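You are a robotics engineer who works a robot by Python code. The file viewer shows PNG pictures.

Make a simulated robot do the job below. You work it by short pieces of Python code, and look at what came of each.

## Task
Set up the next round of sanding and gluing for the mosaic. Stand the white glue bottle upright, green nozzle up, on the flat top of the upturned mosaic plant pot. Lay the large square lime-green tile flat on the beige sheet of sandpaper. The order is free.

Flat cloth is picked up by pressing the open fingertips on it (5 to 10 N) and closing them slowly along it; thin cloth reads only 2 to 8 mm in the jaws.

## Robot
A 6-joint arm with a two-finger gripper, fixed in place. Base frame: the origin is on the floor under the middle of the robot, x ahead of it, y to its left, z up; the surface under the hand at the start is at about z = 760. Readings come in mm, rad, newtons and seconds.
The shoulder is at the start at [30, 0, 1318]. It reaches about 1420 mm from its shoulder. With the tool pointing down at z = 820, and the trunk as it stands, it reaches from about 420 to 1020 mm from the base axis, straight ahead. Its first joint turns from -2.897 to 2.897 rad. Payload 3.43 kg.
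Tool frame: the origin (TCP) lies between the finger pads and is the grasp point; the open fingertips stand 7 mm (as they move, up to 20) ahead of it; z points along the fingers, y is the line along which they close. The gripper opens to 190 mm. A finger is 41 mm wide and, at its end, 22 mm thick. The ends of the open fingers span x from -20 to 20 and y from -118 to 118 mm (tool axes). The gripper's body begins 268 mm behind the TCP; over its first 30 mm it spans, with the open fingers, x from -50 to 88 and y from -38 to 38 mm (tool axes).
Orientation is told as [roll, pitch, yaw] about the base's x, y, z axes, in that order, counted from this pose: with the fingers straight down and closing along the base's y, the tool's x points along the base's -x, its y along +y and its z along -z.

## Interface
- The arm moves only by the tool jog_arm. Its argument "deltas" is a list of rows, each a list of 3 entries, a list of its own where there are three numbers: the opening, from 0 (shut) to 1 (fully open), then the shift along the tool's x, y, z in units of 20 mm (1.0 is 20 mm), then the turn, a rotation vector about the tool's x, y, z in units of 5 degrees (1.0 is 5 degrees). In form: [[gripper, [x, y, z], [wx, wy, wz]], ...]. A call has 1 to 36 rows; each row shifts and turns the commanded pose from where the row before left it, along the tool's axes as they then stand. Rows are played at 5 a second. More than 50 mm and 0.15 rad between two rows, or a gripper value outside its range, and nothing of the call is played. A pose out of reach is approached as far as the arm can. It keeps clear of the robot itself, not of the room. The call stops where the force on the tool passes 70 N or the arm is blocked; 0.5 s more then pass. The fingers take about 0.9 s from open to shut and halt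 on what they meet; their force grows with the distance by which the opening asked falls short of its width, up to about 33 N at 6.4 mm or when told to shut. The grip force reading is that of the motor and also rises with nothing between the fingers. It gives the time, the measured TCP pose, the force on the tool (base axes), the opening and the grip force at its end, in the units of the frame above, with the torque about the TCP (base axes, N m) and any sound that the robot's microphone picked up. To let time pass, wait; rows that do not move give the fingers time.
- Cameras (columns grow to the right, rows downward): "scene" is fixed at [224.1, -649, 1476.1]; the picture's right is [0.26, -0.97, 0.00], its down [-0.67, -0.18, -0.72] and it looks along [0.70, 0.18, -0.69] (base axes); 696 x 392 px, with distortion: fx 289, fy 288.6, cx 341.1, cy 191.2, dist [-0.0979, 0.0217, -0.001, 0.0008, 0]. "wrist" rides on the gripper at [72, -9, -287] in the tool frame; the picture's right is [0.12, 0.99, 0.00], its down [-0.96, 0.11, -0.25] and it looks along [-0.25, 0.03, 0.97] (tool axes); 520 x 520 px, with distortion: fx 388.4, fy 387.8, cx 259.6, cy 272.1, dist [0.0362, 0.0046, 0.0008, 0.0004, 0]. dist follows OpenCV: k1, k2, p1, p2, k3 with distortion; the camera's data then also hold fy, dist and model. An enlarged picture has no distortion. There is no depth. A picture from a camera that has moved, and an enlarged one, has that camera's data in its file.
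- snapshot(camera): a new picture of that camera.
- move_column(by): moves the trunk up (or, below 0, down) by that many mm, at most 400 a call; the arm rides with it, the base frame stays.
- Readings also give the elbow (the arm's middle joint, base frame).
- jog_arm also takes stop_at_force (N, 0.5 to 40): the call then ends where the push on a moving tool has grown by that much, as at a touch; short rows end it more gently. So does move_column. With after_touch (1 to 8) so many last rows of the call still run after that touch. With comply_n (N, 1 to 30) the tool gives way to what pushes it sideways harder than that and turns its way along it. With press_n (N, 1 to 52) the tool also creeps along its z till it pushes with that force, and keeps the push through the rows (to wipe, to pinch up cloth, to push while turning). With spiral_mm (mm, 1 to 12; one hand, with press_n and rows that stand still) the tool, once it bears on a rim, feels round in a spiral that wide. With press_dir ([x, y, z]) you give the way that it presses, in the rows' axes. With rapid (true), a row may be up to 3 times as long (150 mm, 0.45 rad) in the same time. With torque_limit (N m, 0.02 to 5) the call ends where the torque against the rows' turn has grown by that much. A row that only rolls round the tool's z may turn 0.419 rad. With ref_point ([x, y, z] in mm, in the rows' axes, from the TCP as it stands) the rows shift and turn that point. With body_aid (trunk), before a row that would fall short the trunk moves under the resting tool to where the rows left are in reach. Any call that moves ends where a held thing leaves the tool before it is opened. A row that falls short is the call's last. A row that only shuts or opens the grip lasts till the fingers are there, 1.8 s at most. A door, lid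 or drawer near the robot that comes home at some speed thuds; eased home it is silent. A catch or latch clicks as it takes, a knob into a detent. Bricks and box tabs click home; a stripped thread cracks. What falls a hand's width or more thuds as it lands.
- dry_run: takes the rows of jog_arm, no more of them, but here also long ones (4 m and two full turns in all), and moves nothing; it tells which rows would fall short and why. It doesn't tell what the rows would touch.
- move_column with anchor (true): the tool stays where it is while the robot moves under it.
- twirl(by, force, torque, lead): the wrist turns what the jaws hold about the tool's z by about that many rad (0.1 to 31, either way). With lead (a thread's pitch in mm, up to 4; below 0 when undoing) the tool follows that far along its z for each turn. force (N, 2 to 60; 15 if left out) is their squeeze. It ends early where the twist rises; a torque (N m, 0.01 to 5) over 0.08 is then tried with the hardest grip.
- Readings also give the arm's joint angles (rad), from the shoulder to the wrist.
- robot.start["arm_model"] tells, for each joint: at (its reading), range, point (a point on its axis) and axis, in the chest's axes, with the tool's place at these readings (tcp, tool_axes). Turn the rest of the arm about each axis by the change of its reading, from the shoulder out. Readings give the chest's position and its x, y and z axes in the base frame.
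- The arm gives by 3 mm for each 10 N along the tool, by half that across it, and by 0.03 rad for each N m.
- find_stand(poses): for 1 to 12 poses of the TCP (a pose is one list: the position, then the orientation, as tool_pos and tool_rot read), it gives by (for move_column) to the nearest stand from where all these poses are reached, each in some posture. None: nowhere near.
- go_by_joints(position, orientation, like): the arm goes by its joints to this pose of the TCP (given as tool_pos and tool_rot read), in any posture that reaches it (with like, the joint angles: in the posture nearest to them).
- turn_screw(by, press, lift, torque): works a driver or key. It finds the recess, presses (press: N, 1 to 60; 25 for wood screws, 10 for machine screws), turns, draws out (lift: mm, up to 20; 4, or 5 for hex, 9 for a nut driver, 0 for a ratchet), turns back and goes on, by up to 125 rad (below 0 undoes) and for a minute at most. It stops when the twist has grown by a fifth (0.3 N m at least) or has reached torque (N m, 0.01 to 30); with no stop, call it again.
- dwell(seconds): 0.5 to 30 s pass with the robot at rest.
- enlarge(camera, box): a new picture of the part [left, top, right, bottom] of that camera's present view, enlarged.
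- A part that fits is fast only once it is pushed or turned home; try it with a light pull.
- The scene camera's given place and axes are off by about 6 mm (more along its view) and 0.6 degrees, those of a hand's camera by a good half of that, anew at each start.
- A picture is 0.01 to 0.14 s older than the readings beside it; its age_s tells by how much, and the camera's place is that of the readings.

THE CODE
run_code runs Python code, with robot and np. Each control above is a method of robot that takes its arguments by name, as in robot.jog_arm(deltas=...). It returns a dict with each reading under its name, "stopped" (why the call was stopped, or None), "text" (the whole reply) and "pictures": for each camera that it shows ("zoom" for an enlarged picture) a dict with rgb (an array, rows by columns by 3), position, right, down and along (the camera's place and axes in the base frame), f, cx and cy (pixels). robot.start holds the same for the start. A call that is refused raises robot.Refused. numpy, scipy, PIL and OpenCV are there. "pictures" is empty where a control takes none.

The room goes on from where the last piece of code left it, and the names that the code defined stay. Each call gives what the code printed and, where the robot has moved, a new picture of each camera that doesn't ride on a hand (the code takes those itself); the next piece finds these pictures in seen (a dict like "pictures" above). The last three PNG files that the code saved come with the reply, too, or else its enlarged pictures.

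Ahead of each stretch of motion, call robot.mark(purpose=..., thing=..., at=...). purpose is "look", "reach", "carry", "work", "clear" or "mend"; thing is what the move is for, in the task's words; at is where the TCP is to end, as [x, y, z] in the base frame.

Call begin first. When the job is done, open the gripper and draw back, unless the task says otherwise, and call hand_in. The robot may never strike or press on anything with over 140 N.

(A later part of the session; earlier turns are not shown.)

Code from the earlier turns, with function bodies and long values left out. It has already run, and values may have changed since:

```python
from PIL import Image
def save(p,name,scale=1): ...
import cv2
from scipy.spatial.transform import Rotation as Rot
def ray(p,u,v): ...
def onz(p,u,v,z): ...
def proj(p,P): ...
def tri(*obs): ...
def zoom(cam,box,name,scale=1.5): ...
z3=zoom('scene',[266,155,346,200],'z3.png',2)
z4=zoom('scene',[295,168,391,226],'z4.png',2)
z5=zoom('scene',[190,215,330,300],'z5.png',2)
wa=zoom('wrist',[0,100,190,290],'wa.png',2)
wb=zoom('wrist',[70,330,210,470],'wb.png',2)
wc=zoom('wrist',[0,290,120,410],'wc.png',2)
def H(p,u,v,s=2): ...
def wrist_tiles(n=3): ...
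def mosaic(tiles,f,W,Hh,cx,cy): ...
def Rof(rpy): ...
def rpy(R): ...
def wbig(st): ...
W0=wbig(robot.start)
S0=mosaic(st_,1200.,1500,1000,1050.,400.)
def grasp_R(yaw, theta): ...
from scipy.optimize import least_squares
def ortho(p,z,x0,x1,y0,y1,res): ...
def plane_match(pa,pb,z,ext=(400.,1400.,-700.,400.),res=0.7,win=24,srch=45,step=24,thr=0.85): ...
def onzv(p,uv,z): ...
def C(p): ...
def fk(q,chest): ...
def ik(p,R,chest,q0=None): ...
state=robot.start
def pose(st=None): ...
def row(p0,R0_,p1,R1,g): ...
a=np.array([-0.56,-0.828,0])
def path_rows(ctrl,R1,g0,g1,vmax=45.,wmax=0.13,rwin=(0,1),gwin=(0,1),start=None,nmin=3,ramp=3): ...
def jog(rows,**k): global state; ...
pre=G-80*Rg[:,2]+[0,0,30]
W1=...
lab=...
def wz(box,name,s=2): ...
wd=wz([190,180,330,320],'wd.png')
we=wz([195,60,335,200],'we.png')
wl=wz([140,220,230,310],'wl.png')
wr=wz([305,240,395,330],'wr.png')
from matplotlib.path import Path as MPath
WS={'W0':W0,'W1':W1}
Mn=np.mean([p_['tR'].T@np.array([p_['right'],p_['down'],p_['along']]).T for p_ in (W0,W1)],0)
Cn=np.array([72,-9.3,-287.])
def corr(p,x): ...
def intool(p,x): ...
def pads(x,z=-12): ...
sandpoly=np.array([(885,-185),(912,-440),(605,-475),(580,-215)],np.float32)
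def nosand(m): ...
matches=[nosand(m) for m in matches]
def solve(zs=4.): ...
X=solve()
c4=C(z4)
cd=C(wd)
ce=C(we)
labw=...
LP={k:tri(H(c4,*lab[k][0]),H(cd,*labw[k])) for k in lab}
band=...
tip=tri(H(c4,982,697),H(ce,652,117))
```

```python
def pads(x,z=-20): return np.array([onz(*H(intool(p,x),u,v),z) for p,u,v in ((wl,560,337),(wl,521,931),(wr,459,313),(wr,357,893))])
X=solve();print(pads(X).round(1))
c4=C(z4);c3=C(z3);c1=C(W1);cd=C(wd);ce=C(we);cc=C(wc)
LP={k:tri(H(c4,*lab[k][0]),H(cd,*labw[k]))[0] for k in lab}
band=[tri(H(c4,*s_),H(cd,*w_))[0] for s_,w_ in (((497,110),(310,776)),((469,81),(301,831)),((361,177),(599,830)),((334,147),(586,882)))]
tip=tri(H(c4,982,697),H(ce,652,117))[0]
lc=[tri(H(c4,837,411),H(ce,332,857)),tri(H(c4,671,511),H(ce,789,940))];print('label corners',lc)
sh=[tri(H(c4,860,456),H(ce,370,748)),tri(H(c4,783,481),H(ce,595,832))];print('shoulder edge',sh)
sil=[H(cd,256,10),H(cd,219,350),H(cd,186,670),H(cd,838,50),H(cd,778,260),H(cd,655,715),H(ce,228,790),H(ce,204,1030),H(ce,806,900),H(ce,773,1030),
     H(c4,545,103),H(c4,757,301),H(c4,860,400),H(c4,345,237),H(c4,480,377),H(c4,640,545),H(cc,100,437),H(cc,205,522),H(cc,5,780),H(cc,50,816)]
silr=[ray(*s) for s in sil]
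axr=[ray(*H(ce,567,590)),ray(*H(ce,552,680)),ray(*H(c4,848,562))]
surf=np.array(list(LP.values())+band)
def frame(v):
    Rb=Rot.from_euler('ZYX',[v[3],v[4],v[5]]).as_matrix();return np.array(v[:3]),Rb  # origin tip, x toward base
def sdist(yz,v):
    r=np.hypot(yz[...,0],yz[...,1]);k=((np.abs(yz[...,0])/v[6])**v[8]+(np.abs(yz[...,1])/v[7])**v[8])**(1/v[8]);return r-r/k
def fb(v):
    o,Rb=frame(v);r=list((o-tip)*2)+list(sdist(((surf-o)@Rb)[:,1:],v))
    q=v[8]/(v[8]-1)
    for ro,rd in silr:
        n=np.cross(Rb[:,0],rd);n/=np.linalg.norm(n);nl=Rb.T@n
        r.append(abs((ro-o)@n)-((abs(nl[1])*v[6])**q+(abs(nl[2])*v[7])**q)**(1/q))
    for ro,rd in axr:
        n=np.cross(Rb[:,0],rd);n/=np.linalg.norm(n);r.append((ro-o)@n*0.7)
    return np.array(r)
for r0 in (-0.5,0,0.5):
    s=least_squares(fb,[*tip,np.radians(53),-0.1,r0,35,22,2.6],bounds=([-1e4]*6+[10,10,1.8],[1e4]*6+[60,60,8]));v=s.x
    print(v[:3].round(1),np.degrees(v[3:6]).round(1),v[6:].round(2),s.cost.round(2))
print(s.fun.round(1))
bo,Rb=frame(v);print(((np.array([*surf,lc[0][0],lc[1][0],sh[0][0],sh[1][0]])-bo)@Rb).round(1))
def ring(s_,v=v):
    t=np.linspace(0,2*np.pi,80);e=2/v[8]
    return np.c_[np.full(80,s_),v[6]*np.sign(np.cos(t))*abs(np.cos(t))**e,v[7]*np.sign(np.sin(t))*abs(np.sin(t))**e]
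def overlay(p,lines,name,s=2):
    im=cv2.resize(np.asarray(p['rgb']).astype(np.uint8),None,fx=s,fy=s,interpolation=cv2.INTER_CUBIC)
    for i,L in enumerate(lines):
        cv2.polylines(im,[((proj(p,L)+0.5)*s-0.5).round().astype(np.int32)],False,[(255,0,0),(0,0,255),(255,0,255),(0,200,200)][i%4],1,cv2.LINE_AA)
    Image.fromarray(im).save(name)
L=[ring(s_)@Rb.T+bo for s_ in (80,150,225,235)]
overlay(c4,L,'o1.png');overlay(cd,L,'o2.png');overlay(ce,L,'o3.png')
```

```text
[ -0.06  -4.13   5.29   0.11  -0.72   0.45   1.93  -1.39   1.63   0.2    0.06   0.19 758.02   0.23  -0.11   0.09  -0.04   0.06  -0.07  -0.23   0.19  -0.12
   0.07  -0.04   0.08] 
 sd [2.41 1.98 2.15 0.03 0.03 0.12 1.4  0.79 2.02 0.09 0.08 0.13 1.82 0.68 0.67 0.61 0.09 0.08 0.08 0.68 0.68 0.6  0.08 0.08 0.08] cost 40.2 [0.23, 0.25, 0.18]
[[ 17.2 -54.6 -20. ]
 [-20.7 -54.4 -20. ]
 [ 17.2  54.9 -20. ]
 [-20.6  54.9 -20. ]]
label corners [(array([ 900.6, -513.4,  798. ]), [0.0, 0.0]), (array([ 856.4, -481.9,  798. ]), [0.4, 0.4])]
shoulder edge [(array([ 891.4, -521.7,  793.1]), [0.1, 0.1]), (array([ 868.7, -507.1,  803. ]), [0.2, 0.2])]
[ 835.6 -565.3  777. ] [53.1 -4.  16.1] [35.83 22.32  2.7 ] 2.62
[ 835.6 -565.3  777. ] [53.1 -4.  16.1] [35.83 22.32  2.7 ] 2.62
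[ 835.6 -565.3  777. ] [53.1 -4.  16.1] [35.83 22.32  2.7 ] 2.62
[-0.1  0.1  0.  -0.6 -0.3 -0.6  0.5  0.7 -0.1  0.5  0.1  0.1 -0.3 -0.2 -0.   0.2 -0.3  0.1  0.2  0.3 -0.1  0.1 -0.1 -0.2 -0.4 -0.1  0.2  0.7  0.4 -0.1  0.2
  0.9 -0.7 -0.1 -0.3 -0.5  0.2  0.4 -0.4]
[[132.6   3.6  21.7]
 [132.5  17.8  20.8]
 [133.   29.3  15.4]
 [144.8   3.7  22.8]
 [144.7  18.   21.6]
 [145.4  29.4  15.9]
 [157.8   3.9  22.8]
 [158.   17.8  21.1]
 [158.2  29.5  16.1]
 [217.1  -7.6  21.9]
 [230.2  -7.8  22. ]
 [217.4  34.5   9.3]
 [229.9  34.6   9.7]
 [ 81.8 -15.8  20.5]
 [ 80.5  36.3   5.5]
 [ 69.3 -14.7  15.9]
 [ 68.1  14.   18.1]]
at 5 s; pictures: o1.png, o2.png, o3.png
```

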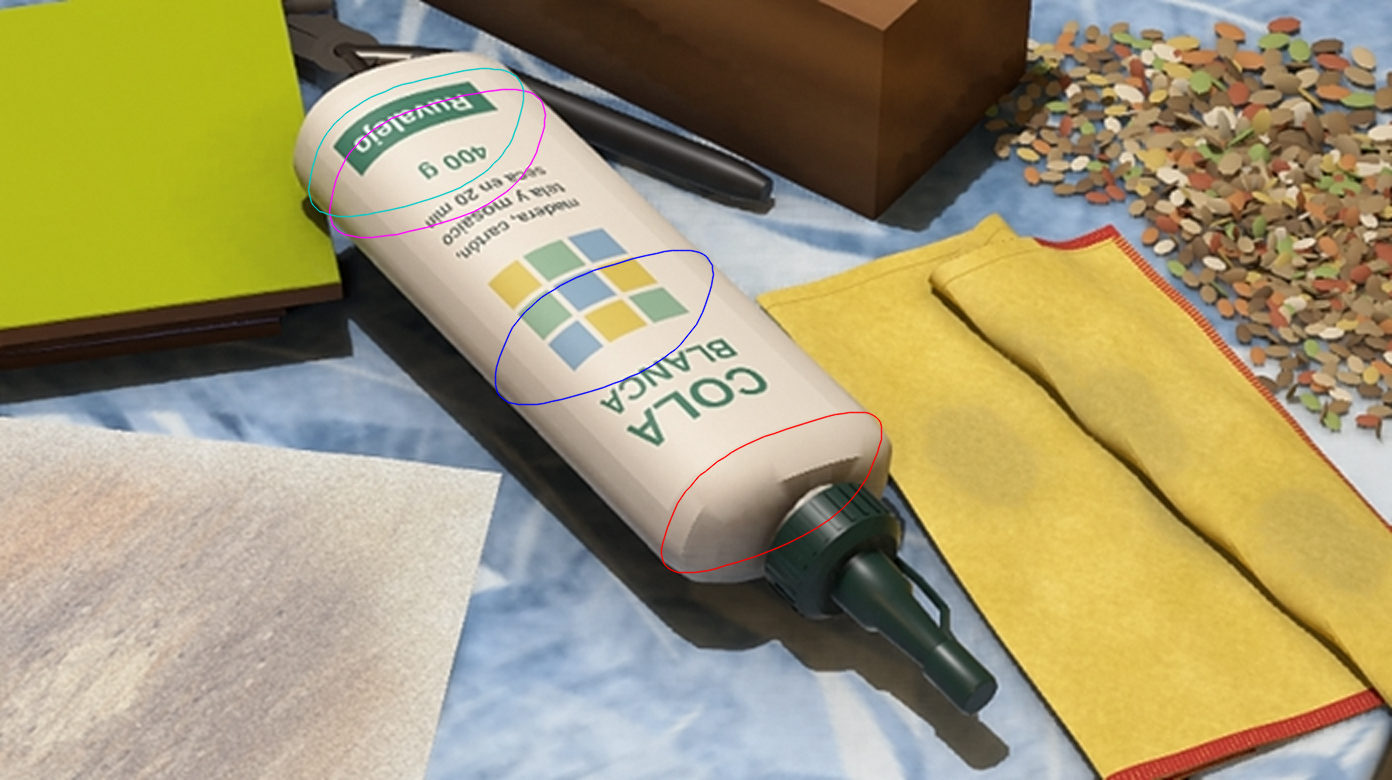

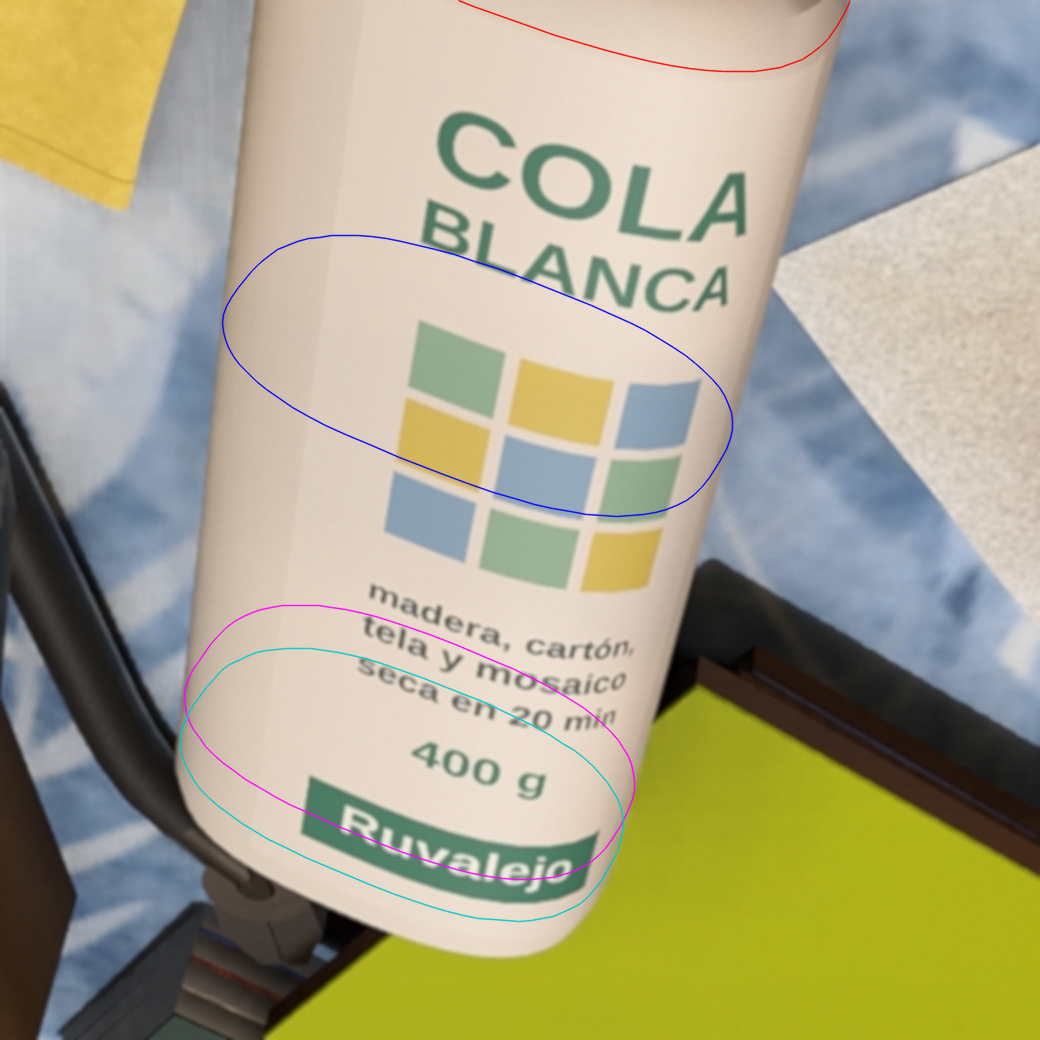

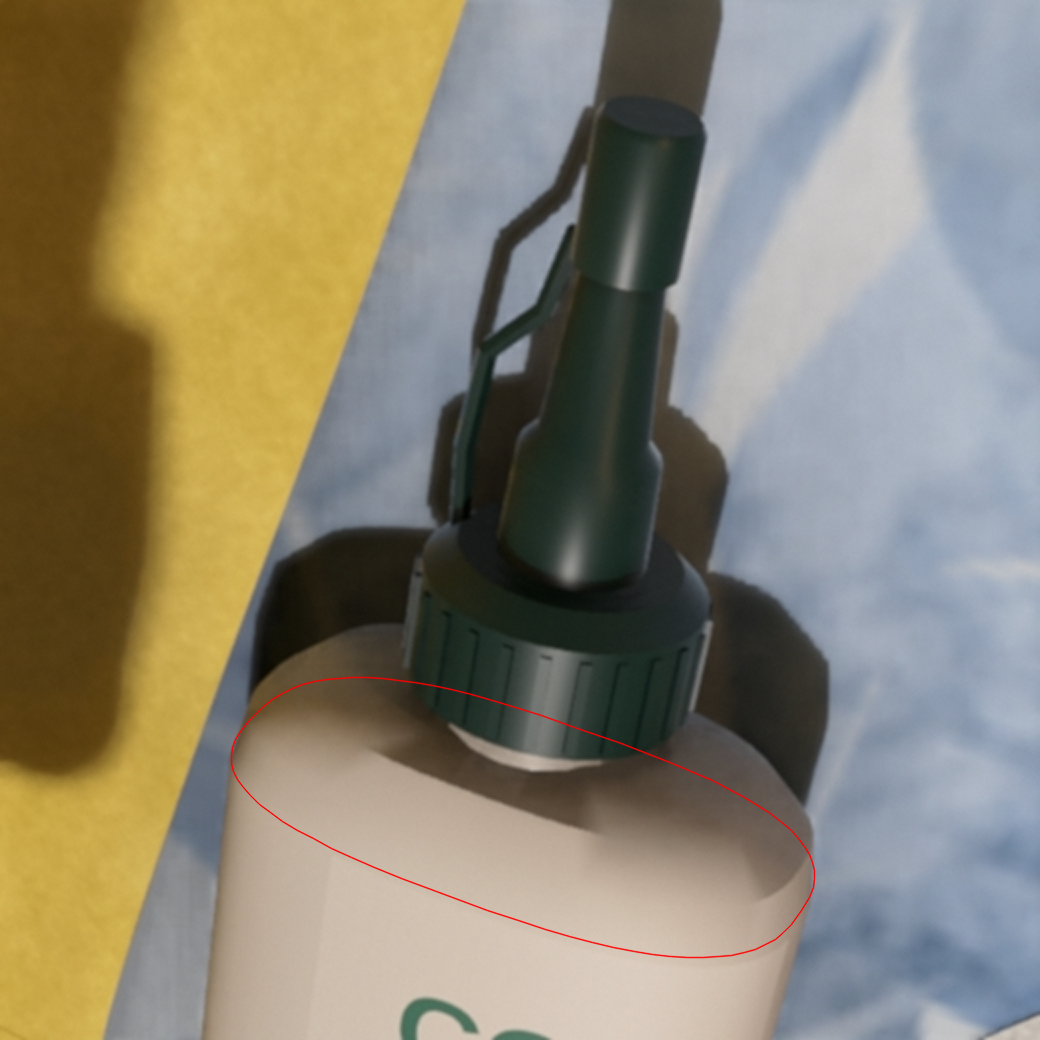

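```python
print('cloth corner',tri(H(c4,757,298),(c1,555,558)),'pliers end',tri(H(c4,768,188),H(C(wl),452,60)))
print('pink cap',tri((C(S0),403,245),(C(W0),747,1032)))
hole=tri(H(C(z5),578,281),H(C(wa),449,498))[0];print('hole',hole)
ab=Rb[:,0];G=bo+160*ab+[0,0,3];print(G)
Rg=Rot.from_rotvec(-ab*np.radians(1)).as_matrix()@grasp_R(v[3],np.radians(35))
ch=np.array(state['chest position']);q=state['joint angles']
print(ik(G+[0,0,85],Rg,ch,q))
# bottle frame in tool -> upright poses
def upright_R(axis_t,az):
    # axis_t: base->nozzle in tool axes; az: azimuth of the hand's body seen from the bottle
    up=axis_t/np.linalg.norm(axis_t);n=np.array([0,0,-1.]);n=n-up*(n@up);n/=np.linalg.norm(n)
    Mt=np.c_[n,np.cross(up,n),up];return Rot.from_euler('z',az).as_matrix()@Mt.T
for az in (40,53,65,80,95,110,125):
    Rp=upright_R(Rg.T@-ab,np.radians(az));qq,e=ik(hole+[0,0,86],Rp,ch-[0,0,85],[0,0.7,0,1.8,-1,1.3,0])
    print(az,qq.round(2),round(e,1),(hole+[0,0,86]-415*Rp[:,2]).round())
print('tile',ik(np.array([957,-280,830.]),grasp_R(np.radians(27),0),ch-[0,0,85]))
rows,ps=path_rows([G+[0,0,85]],Rg,0.6,0.6,vmax=30)
print(len(rows),robot.dry_run(deltas=rows)['text'])
```

```text
cloth corner (array([ 970.1, -475.5,  765. ]), [0.0, 0.0]) pliers end (array([1013.5, -467.7,  765.9]), [0.2, 0.2])
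pink cap (array([796.9,  -3.3, 957.2]), [0.2, 0.2])
hole [ 577.6 -301.2  877.8]
[ 931.38335607 -437.63098701  791.23271626]
(array([ 0.69104941,  1.4150238 ,  0.        ,  0.60468473,  0.65679718,  1.21925266, -1.88630632]), np.float64(6.936620649859049e-13))
40 [ 0.09  1.04  0.    1.41 -0.65  1.56 -0.47] 0.0 [ 850.  -72. 1177.]
53 [ 0.02  0.97  0.    1.61 -0.78  1.4  -0.45] 0.0 [ 792.  -17. 1177.]
65 [-0.03  0.91  0.    1.8  -0.93  1.26 -0.4 ] 0.0 [ 728.   21. 1177.]
80 [-0.08  0.84  0.    2.04 -1.17  1.12 -0.29] 0.0 [ 639.   49. 1177.]
95 [-0.11  0.79  0.    2.26 -1.5   1.03 -0.1 ] 0.0 [ 547.   53. 1177.]
110 [-0.08  0.77  0.    2.48 -1.9   1.06  0.12] 0.0 [ 456.   33. 1177.]
125 [-0.02  0.77  0.    2.57 -2.17  1.12  0.14] 30.2 [ 374.  -10. 1177.]
tile (array([ 0.29190444,  1.24523586,  0.        ,  0.73026484, -0.00021824,  1.16665997, -0.76312618]), np.float64(1.573494067018067e-13))
5 every row is in reach
at 5 s; pictures: scene
```

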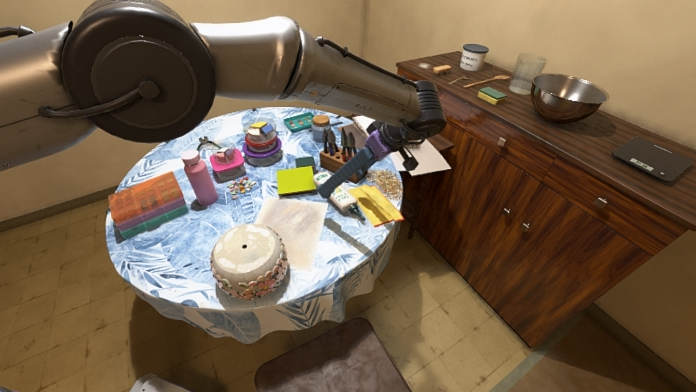

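```python
G=bo+163*ab+[0,0,4];print(G)
cmd=(pre.copy(),Rot.from_rotvec(a*np.radians(3)).as_matrix()@grasp_R(np.radians(56),np.radians(35)))
p_,R_=pose();start=((p_+cmd[0])/2,R_)
rows,ps=path_rows([G+[0,0,85]],Rg,0.6,0.55,vmax=30,start=start)
robot.mark(purpose='reach',thing='white glue bottle',at=G.tolist())
jog(rows)
p_,R_=pose()
if np.linalg.norm((p_-G)[:2])<5:
    state=robot.move_column(by=float(G[2]-p_[2]),stop_at_force=6);print(state['text'])
wf=wz([130,150,400,420],'wf.png');zg=zoom('scene',[295,168,391,226],'zg.png',2)
```

```text
[ 933.1799788  -435.23769756  792.44322124]
t: 6.3
tool_pos: [932.4, -435.7, 876.8]
tool_rot: [-0.026, -0.61, 0.939]
ft_force: [0.7, 0.1, -0.8]
wrist_torque: [-0.01, -0.02, 0.03]
opening: 105.9
grasp_force: 0.0
joint angles: [0.691, 1.408, 0.0, 0.611, 0.658, 1.215, -1.888]
elbow: [467.1, -364.2, 1366.0]
joints allow a turn about the tool's z of: [4.887, -1.047]
trunk travel left (down, up): [-295.0, 145.0]
chest position: [1.3, -1.5, 1316.0]
chest axes: [[1.0, 0.0001, -0.0009], [-0.0001, 1.0, 0.0001], [0.0009, -0.0001, 1.0]]
t: 12.4
tool_pos: [933.2, -437.9, 791.3]
tool_rot: [-0.026, -0.61, 0.939]
ft_force: [-0.6, 0.0, 0.3]
wrist_torque: [0.01, -0.02, -0.01]
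opening: 105.9
grasp_force: 0.1
joint angles: [0.689, 1.412, 0.0, 0.607, 0.658, 1.215, -1.888]
elbow: [470.3, -365.4, 1280.6]
trunk travel left (down, up): [-211.0, 229.0]
chest position: [1.8, 0.6, 1233.6]
chest axes: [[1.0, -0.0001, -0.0011], [0.0001, 1.0, 0.0001], [0.0011, -0.0001, 1.0]]
at 12 s; pictures: scene, wf.png, zg.png
```

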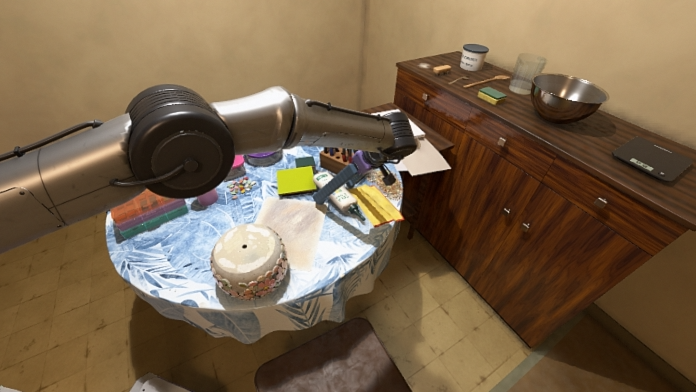

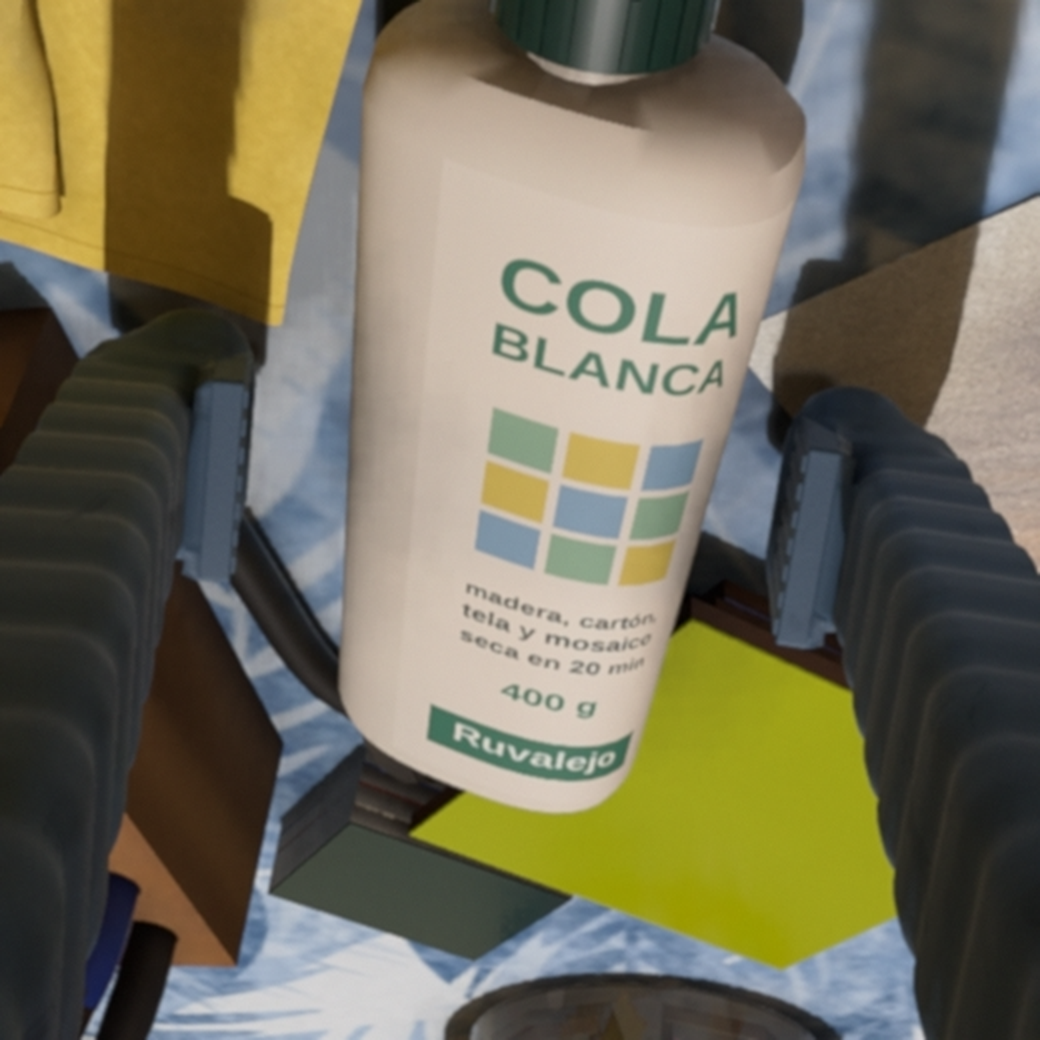

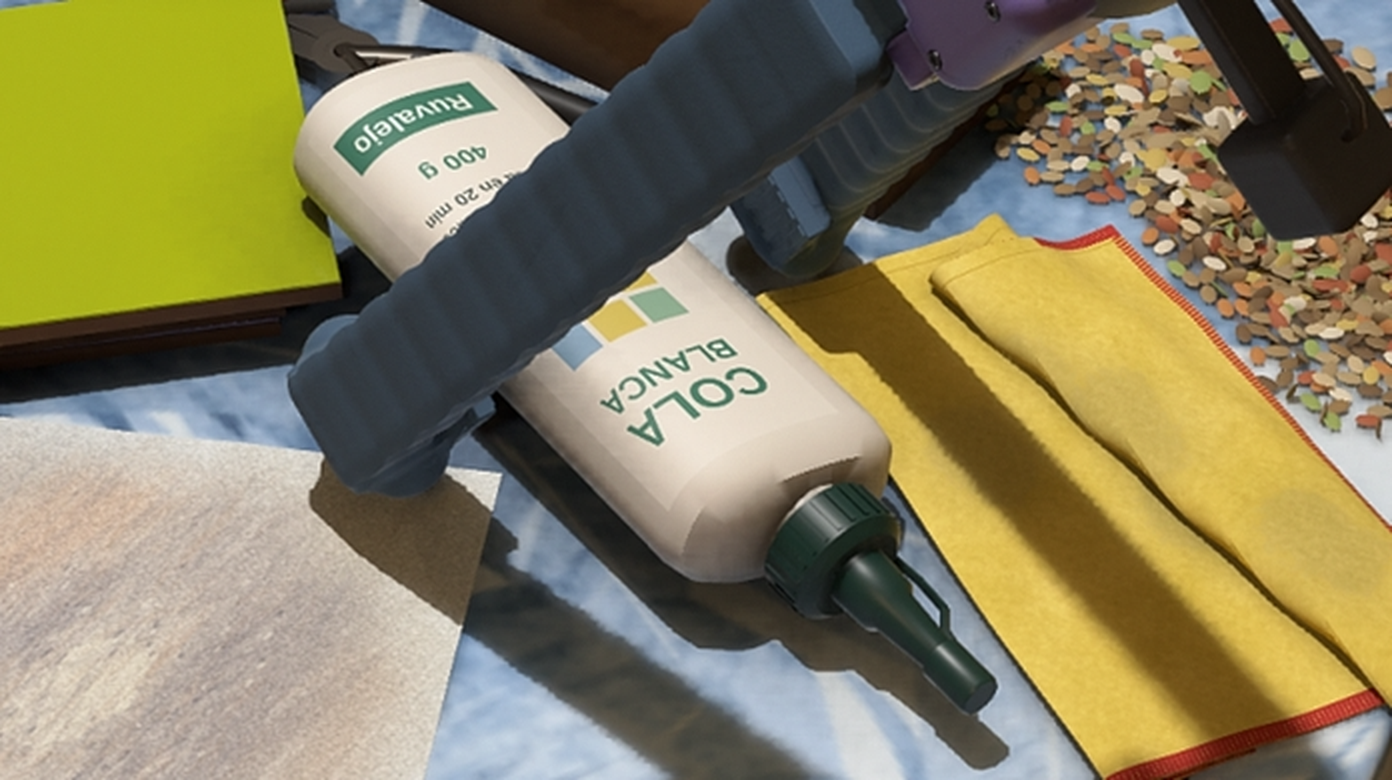

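```python
W2=wbig(state);W2['id']='W2';wf['id']='W2'
Z=[0,0,0]
jog([[0.47,[0,0.05,0],Z],[0.41,[0,0.02,0],Z],[0.30,Z,Z],[0.30,Z,Z]])
wg=wz([130,150,400,420],'wg.png');zg=zoom('scene',[295,168,391,226],'zg.png',2)
```

```text
t: 13.6
tool_pos: [932.3, -436.0, 793.4]
tool_rot: [-0.024, -0.61, 0.939]
ft_force: [-0.7, 0.0, 0.1]
mean force: [-1.55, -0.14, 0.57]
wrist_torque: [-0.02, 0.05, 0.02]
opening: 71.4
grasp_force: 32.2
joint angles: [0.689, 1.408, 0.0, 0.616, 0.66, 1.211, -1.892]
elbow: [470.0, -362.9, 1280.0]
joints allow a turn about the tool's z of: [4.887, -1.047]
trunk travel left (down, up): [-211.0, 229.0]
chest position: [1.7, 0.6, 1233.6]
chest axes: [[1.0, -0.0001, -0.001], [0.0001, 1.0, 0.0001], [0.001, -0.0001, 1.0]]
at 14 s; pictures: scene, wg.png, zg.png
```

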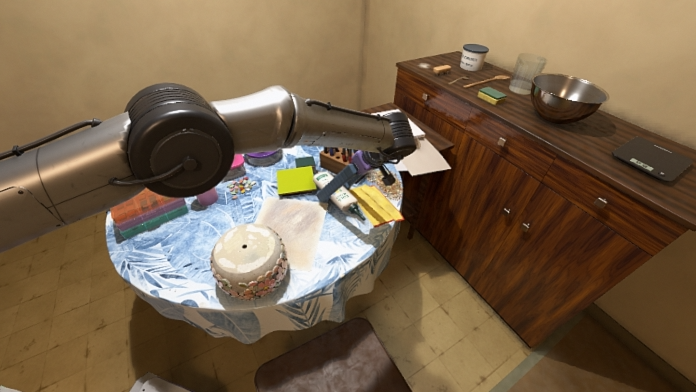

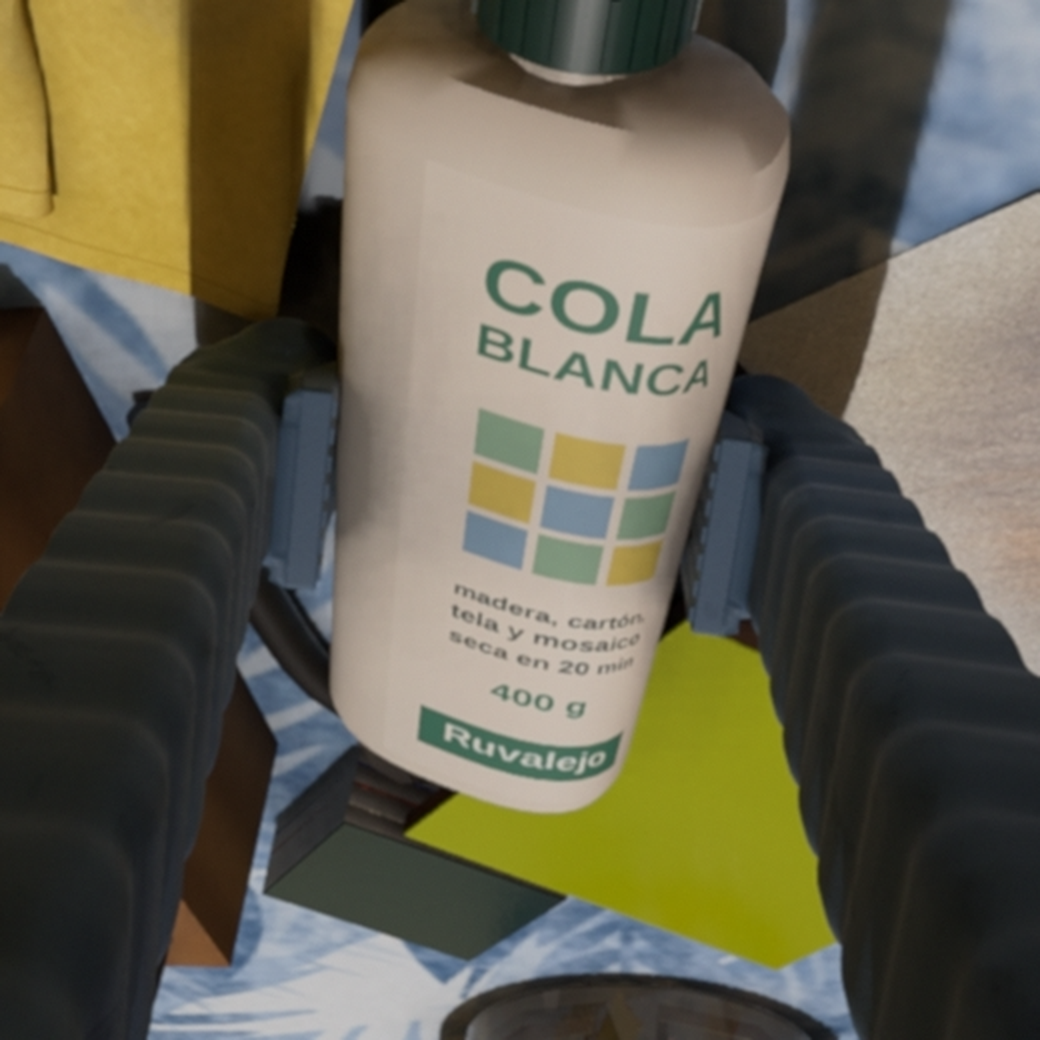

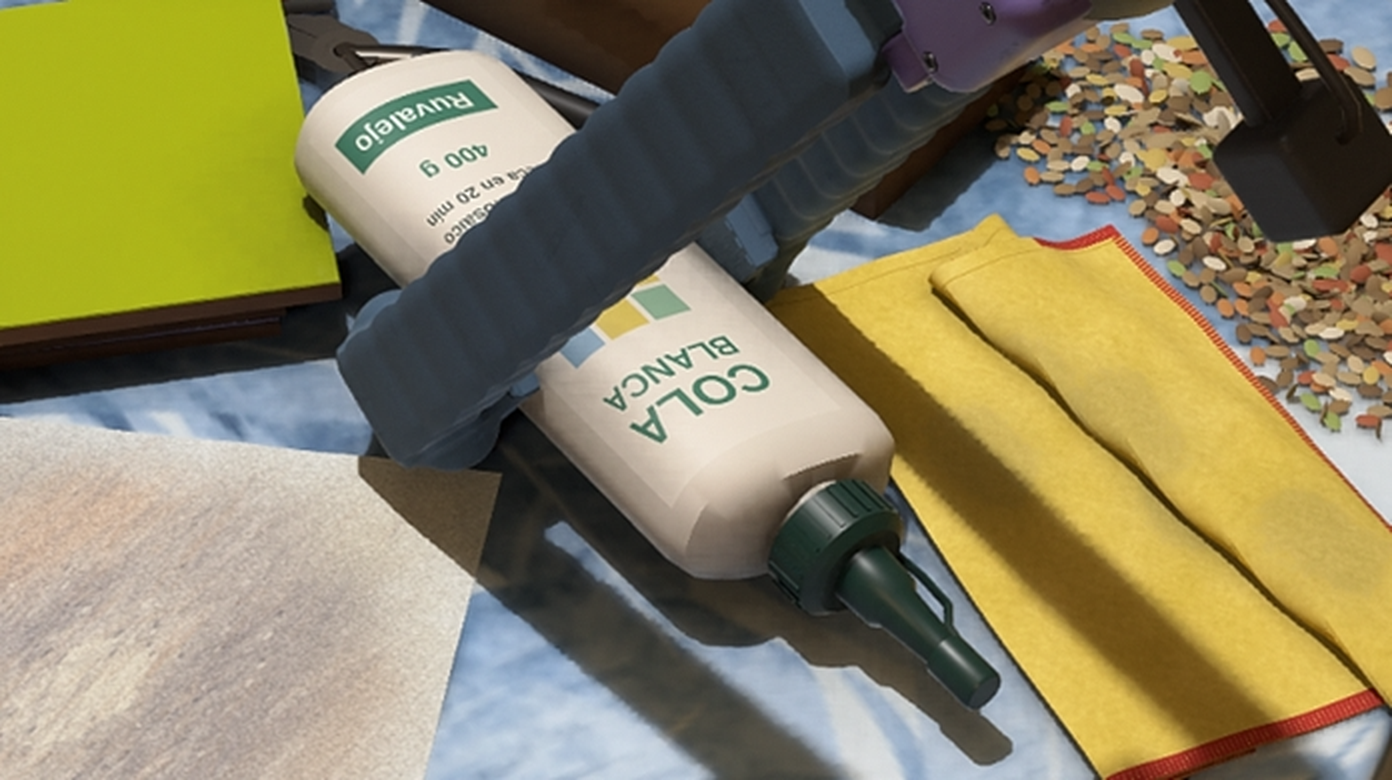

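```python
p_,R_=pose();p_=np.array([932.4,-436.3,792.5])
axis_t=R_.T@-ab;tip_t=R_.T@(bo-p_);base_t=tip_t-246*axis_t;Rb_t=R_.T@Rb
print(axis_t,tip_t,base_t)
Rp=upright_R(axis_t,np.radians(55));Pp=hole-Rp@base_t;print(Pp)
rows,ps=path_rows([p_+[0,0,35],p_+[-14,6,65]],R_,0.3,0.3,vmax=25,start=(p_,R_))
print(len(rows),robot.dry_run(deltas=rows)['text'])
robot.mark(purpose='carry',thing='white glue bottle',at=Pp.tolist())
jog(rows)
wh=wz([130,150,400,420],'wh.png');zg=zoom('scene',[266,140,386,225],'zg.png',2)
```

```text
[ 0.85776455 -0.00021877 -0.51404273] [141.05940745   0.06022773 -79.7099813 ] [-69.95067174   0.11404446  46.74453061]
[ 580.05235356 -297.86540271  961.82991758]
5 every row is in reach
t: 15.0
tool_pos: [919.0, -430.4, 859.2]
tool_rot: [-0.025, -0.61, 0.94]
ft_force: [-0.1, -0.4, -3.7]
wrist_torque: [0.0, 0.01, 0.03]
opening: 71.4
grasp_force: 32.7
joint angles: [0.695, 1.274, 0.0, 0.771, 0.663, 1.196, -1.908]
elbow: [459.4, -357.6, 1357.0]
joints allow a turn about the tool's z of: [4.887, -1.047]
trunk travel left (down, up): [-211.0, 229.0]
chest position: [1.9, 0.5, 1233.6]
chest axes: [[1.0, -0.0001, -0.0012], [0.0001, 1.0, 0.0002], [0.0012, -0.0002, 1.0]]
at 15 s; pictures: scene, wh.png, zg.png
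```

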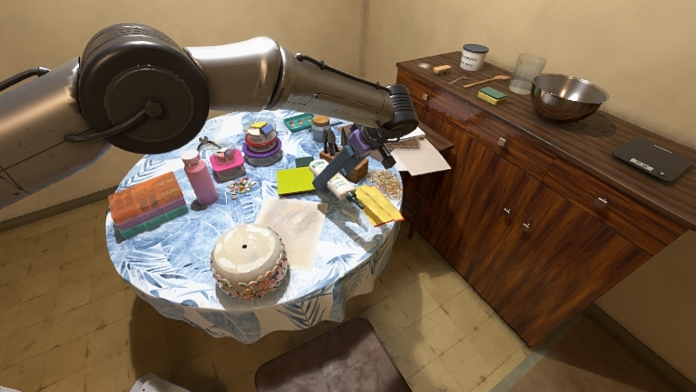

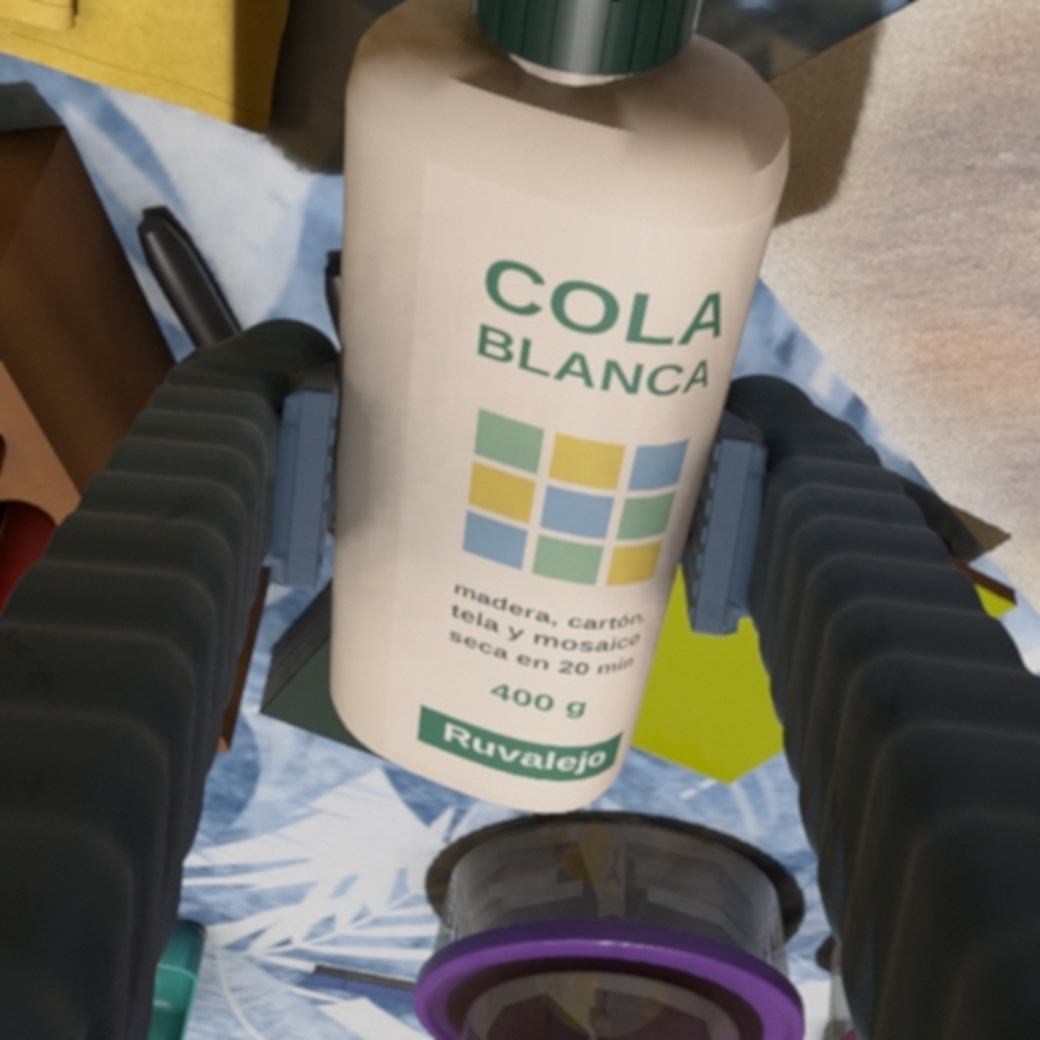

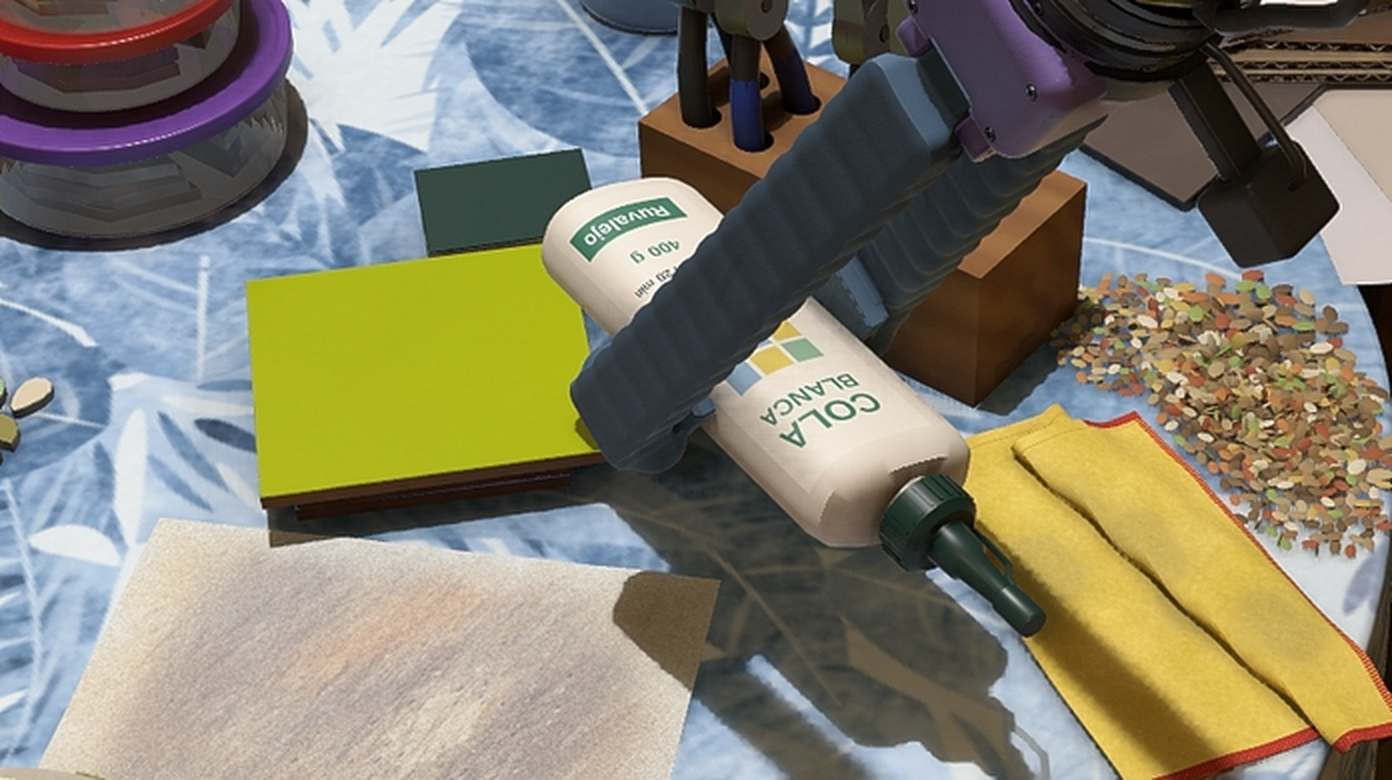

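```python
p_,R_=pose()
rows,ps=path_rows([p_+[-50,22,130],Pp+[90,-35,85],Pp+[0,0,22]],Rp,0.3,0.3,vmax=36,wmax=0.115)
for p,R in ps: print(p.round(),(p+R@base_t).round(),(p-415*R[:,2]).round())
d=robot.dry_run(deltas=rows)['text'];print(len(rows),d)
if 'every row is in reach' in d:
    jog(rows)
    wh=wz([130,150,400,420],'wh.png');zh=zoom('scene',[120,140,390,292],'zh.png',2)
```

```text
[ 915. -429.  868.] [ 966. -362.  866.] [ 774. -605. 1216.]
[ 907. -425.  884.] [ 957. -358.  877.] [ 782. -580. 1248.]
[ 892. -419.  907.] [ 941. -353.  891.] [ 791. -541. 1291.]
[ 874. -412.  928.] [ 922. -347.  902.] [ 798. -499. 1326.]
[ 853. -404.  946.] [ 899. -342.  912.] [ 804. -456. 1355.]
[ 832. -395.  962.] [ 875. -337.  919.] [ 809. -411. 1376.]
[ 808. -386.  975.] [ 849. -332.  925.] [ 813. -366. 1390.]
[ 784. -377.  986.] [ 821. -327.  929.] [ 816. -320. 1396.]
[ 759. -367.  996.] [ 792. -323.  932.] [ 817. -275. 1396.]
[ 734. -357. 1003.] [ 762. -319.  933.] [ 817. -230. 1389.]
[ 708. -347. 1007.] [ 732. -315.  933.] [ 816. -187. 1375.]
[ 681. -337. 1009.] [ 700. -311.  931.] [ 812. -145. 1353.]
[ 655. -327. 1009.] [ 669. -308.  928.] [ 807. -106. 1325.]
[ 629. -317. 1005.] [ 637. -305.  922.] [ 801.  -69. 1290.]
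[ 604. -307.  997.] [ 607. -303.  913.] [ 793.  -36. 1248.]
[ 588. -301.  989.] [ 587. -302.  905.] [ 787.  -16. 1215.]
[ 580. -298.  984.] [ 578. -301.  900.] [ 784.   -6. 1197.]
17 every row is in reach
t: 18.9
tool_pos: [579.1, -297.0, 983.5]
tool_rot: [0.002, 1.035, 0.957]
ft_force: [0.9, -0.6, -3.5]
wrist_torque: [0.01, -0.06, 0.03]
opening: 71.5
grasp_force: 32.9
joint angles: [0.007, 0.937, 0.0, 1.637, -0.796, 1.403, -0.463]
elbow: [517.4, -0.8, 1536.0]
joints allow a turn about the tool's z of: [3.491, -2.443]
trunk travel left (down, up): [-211.0, 229.0]
chest position: [1.7, 0.7, 1233.6]
chest axes: [[1.0, -0.0001, -0.0011], [0.0001, 1.0, 0.0], [0.0011, 0.0, 1.0]]
at 19 s; pictures: scene, wh.png, zh.png
```

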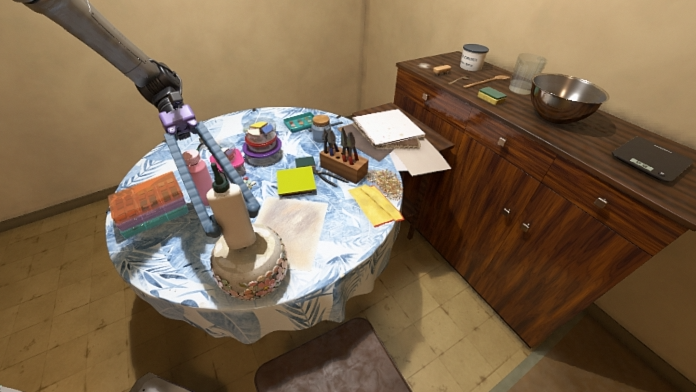

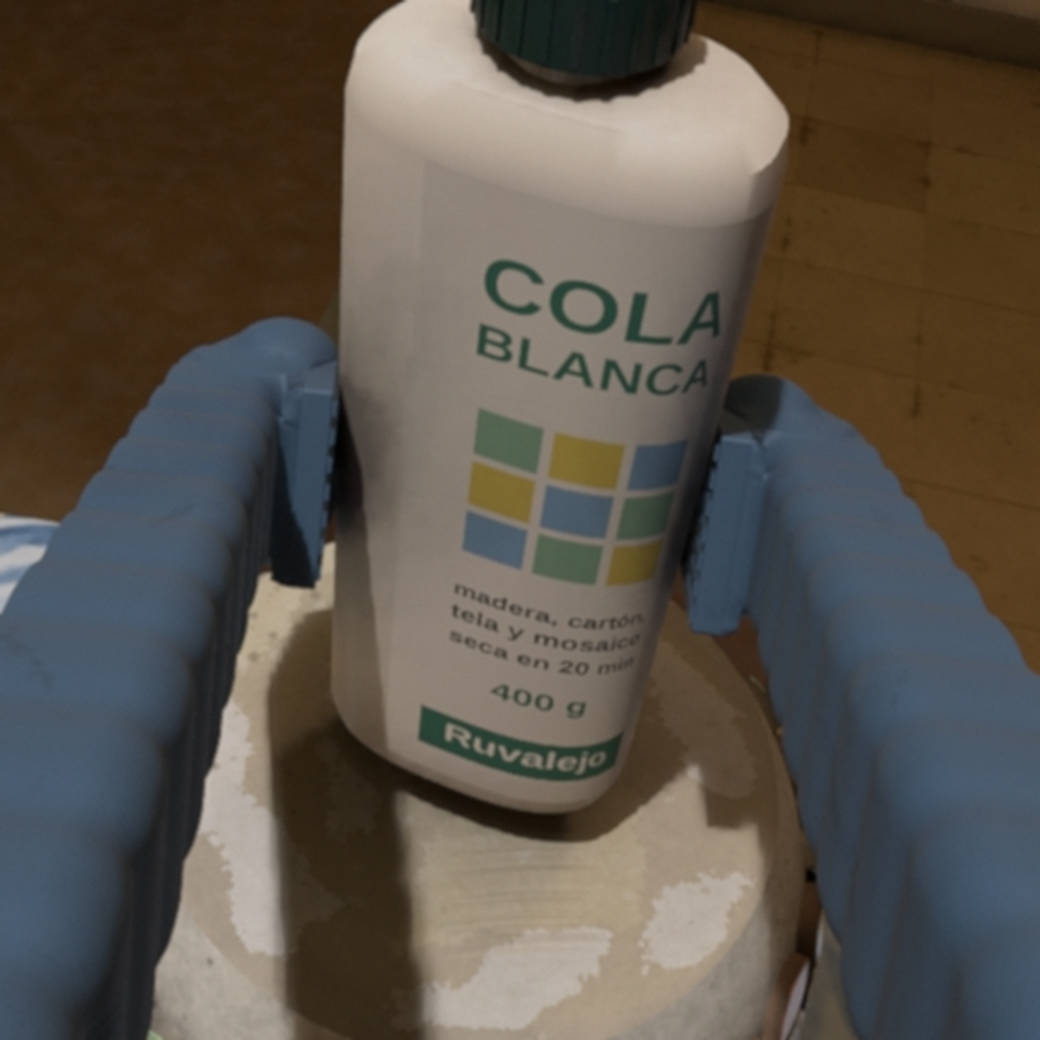

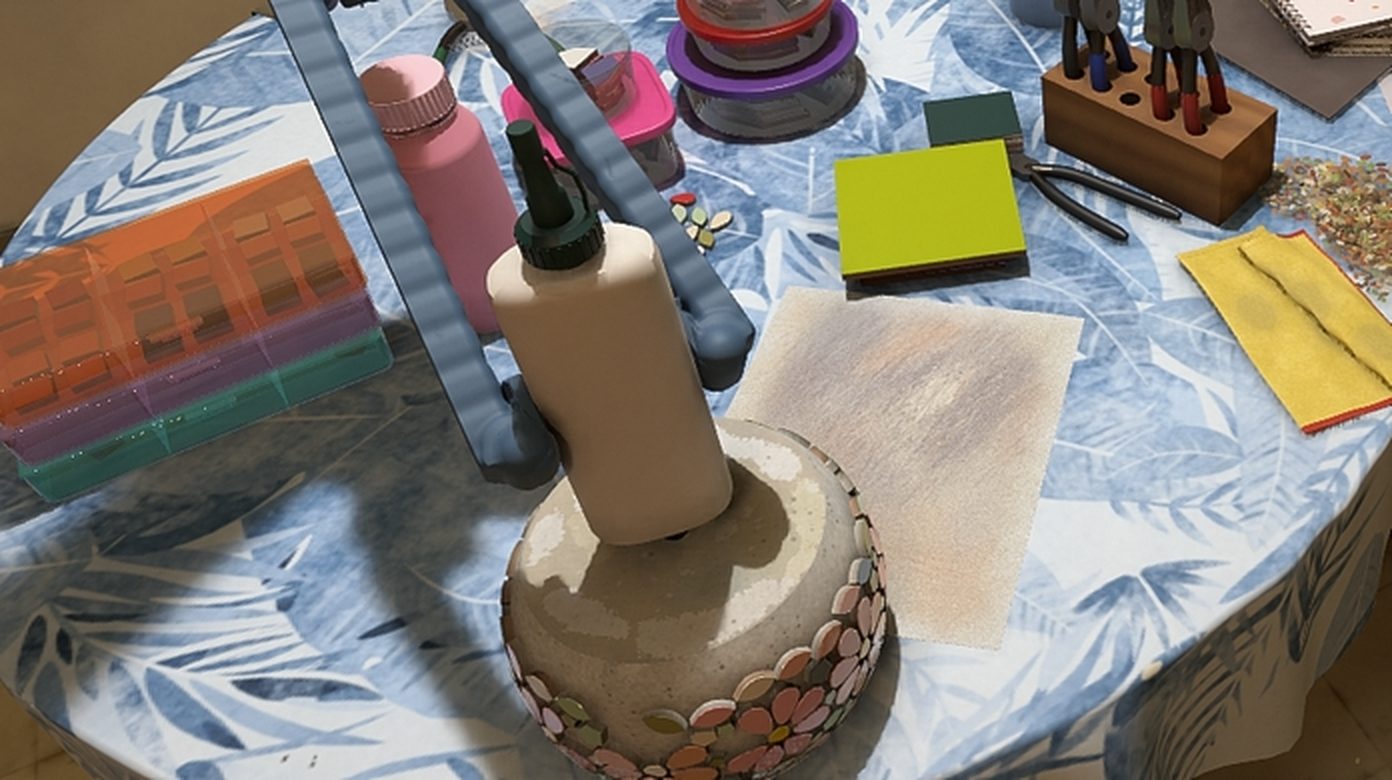

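```python
W3=wbig(state);zi=zoom('scene',[150,160,320,256],'zi.png',2)
p_,R_=pose()
def model(p_,R_): return [(ring(s_)@Rb_t.T+tip_t)@R_.T+p_ for s_ in (80,160,244)]+[np.array([tip_t,base_t])@R_.T+p_]
overlay(C(zi),model(p_,R_),'o1.png');overlay(C(W3),model(p_,R_),'o2.png',1)
print(R_@axis_t, R_@tip_t+p_, R_@base_t+p_)
z6=zoom('scene',[266,155,346,200],'z6.png',2)
```

```text
[0.00337712 0.0026283  0.99999084] [ 577.17962712 -299.89775493 1145.48566715] [ 576.34885513 -300.54431683  899.48791965]
at 19 s; pictures: o1.png, o2.png, z6.png
```

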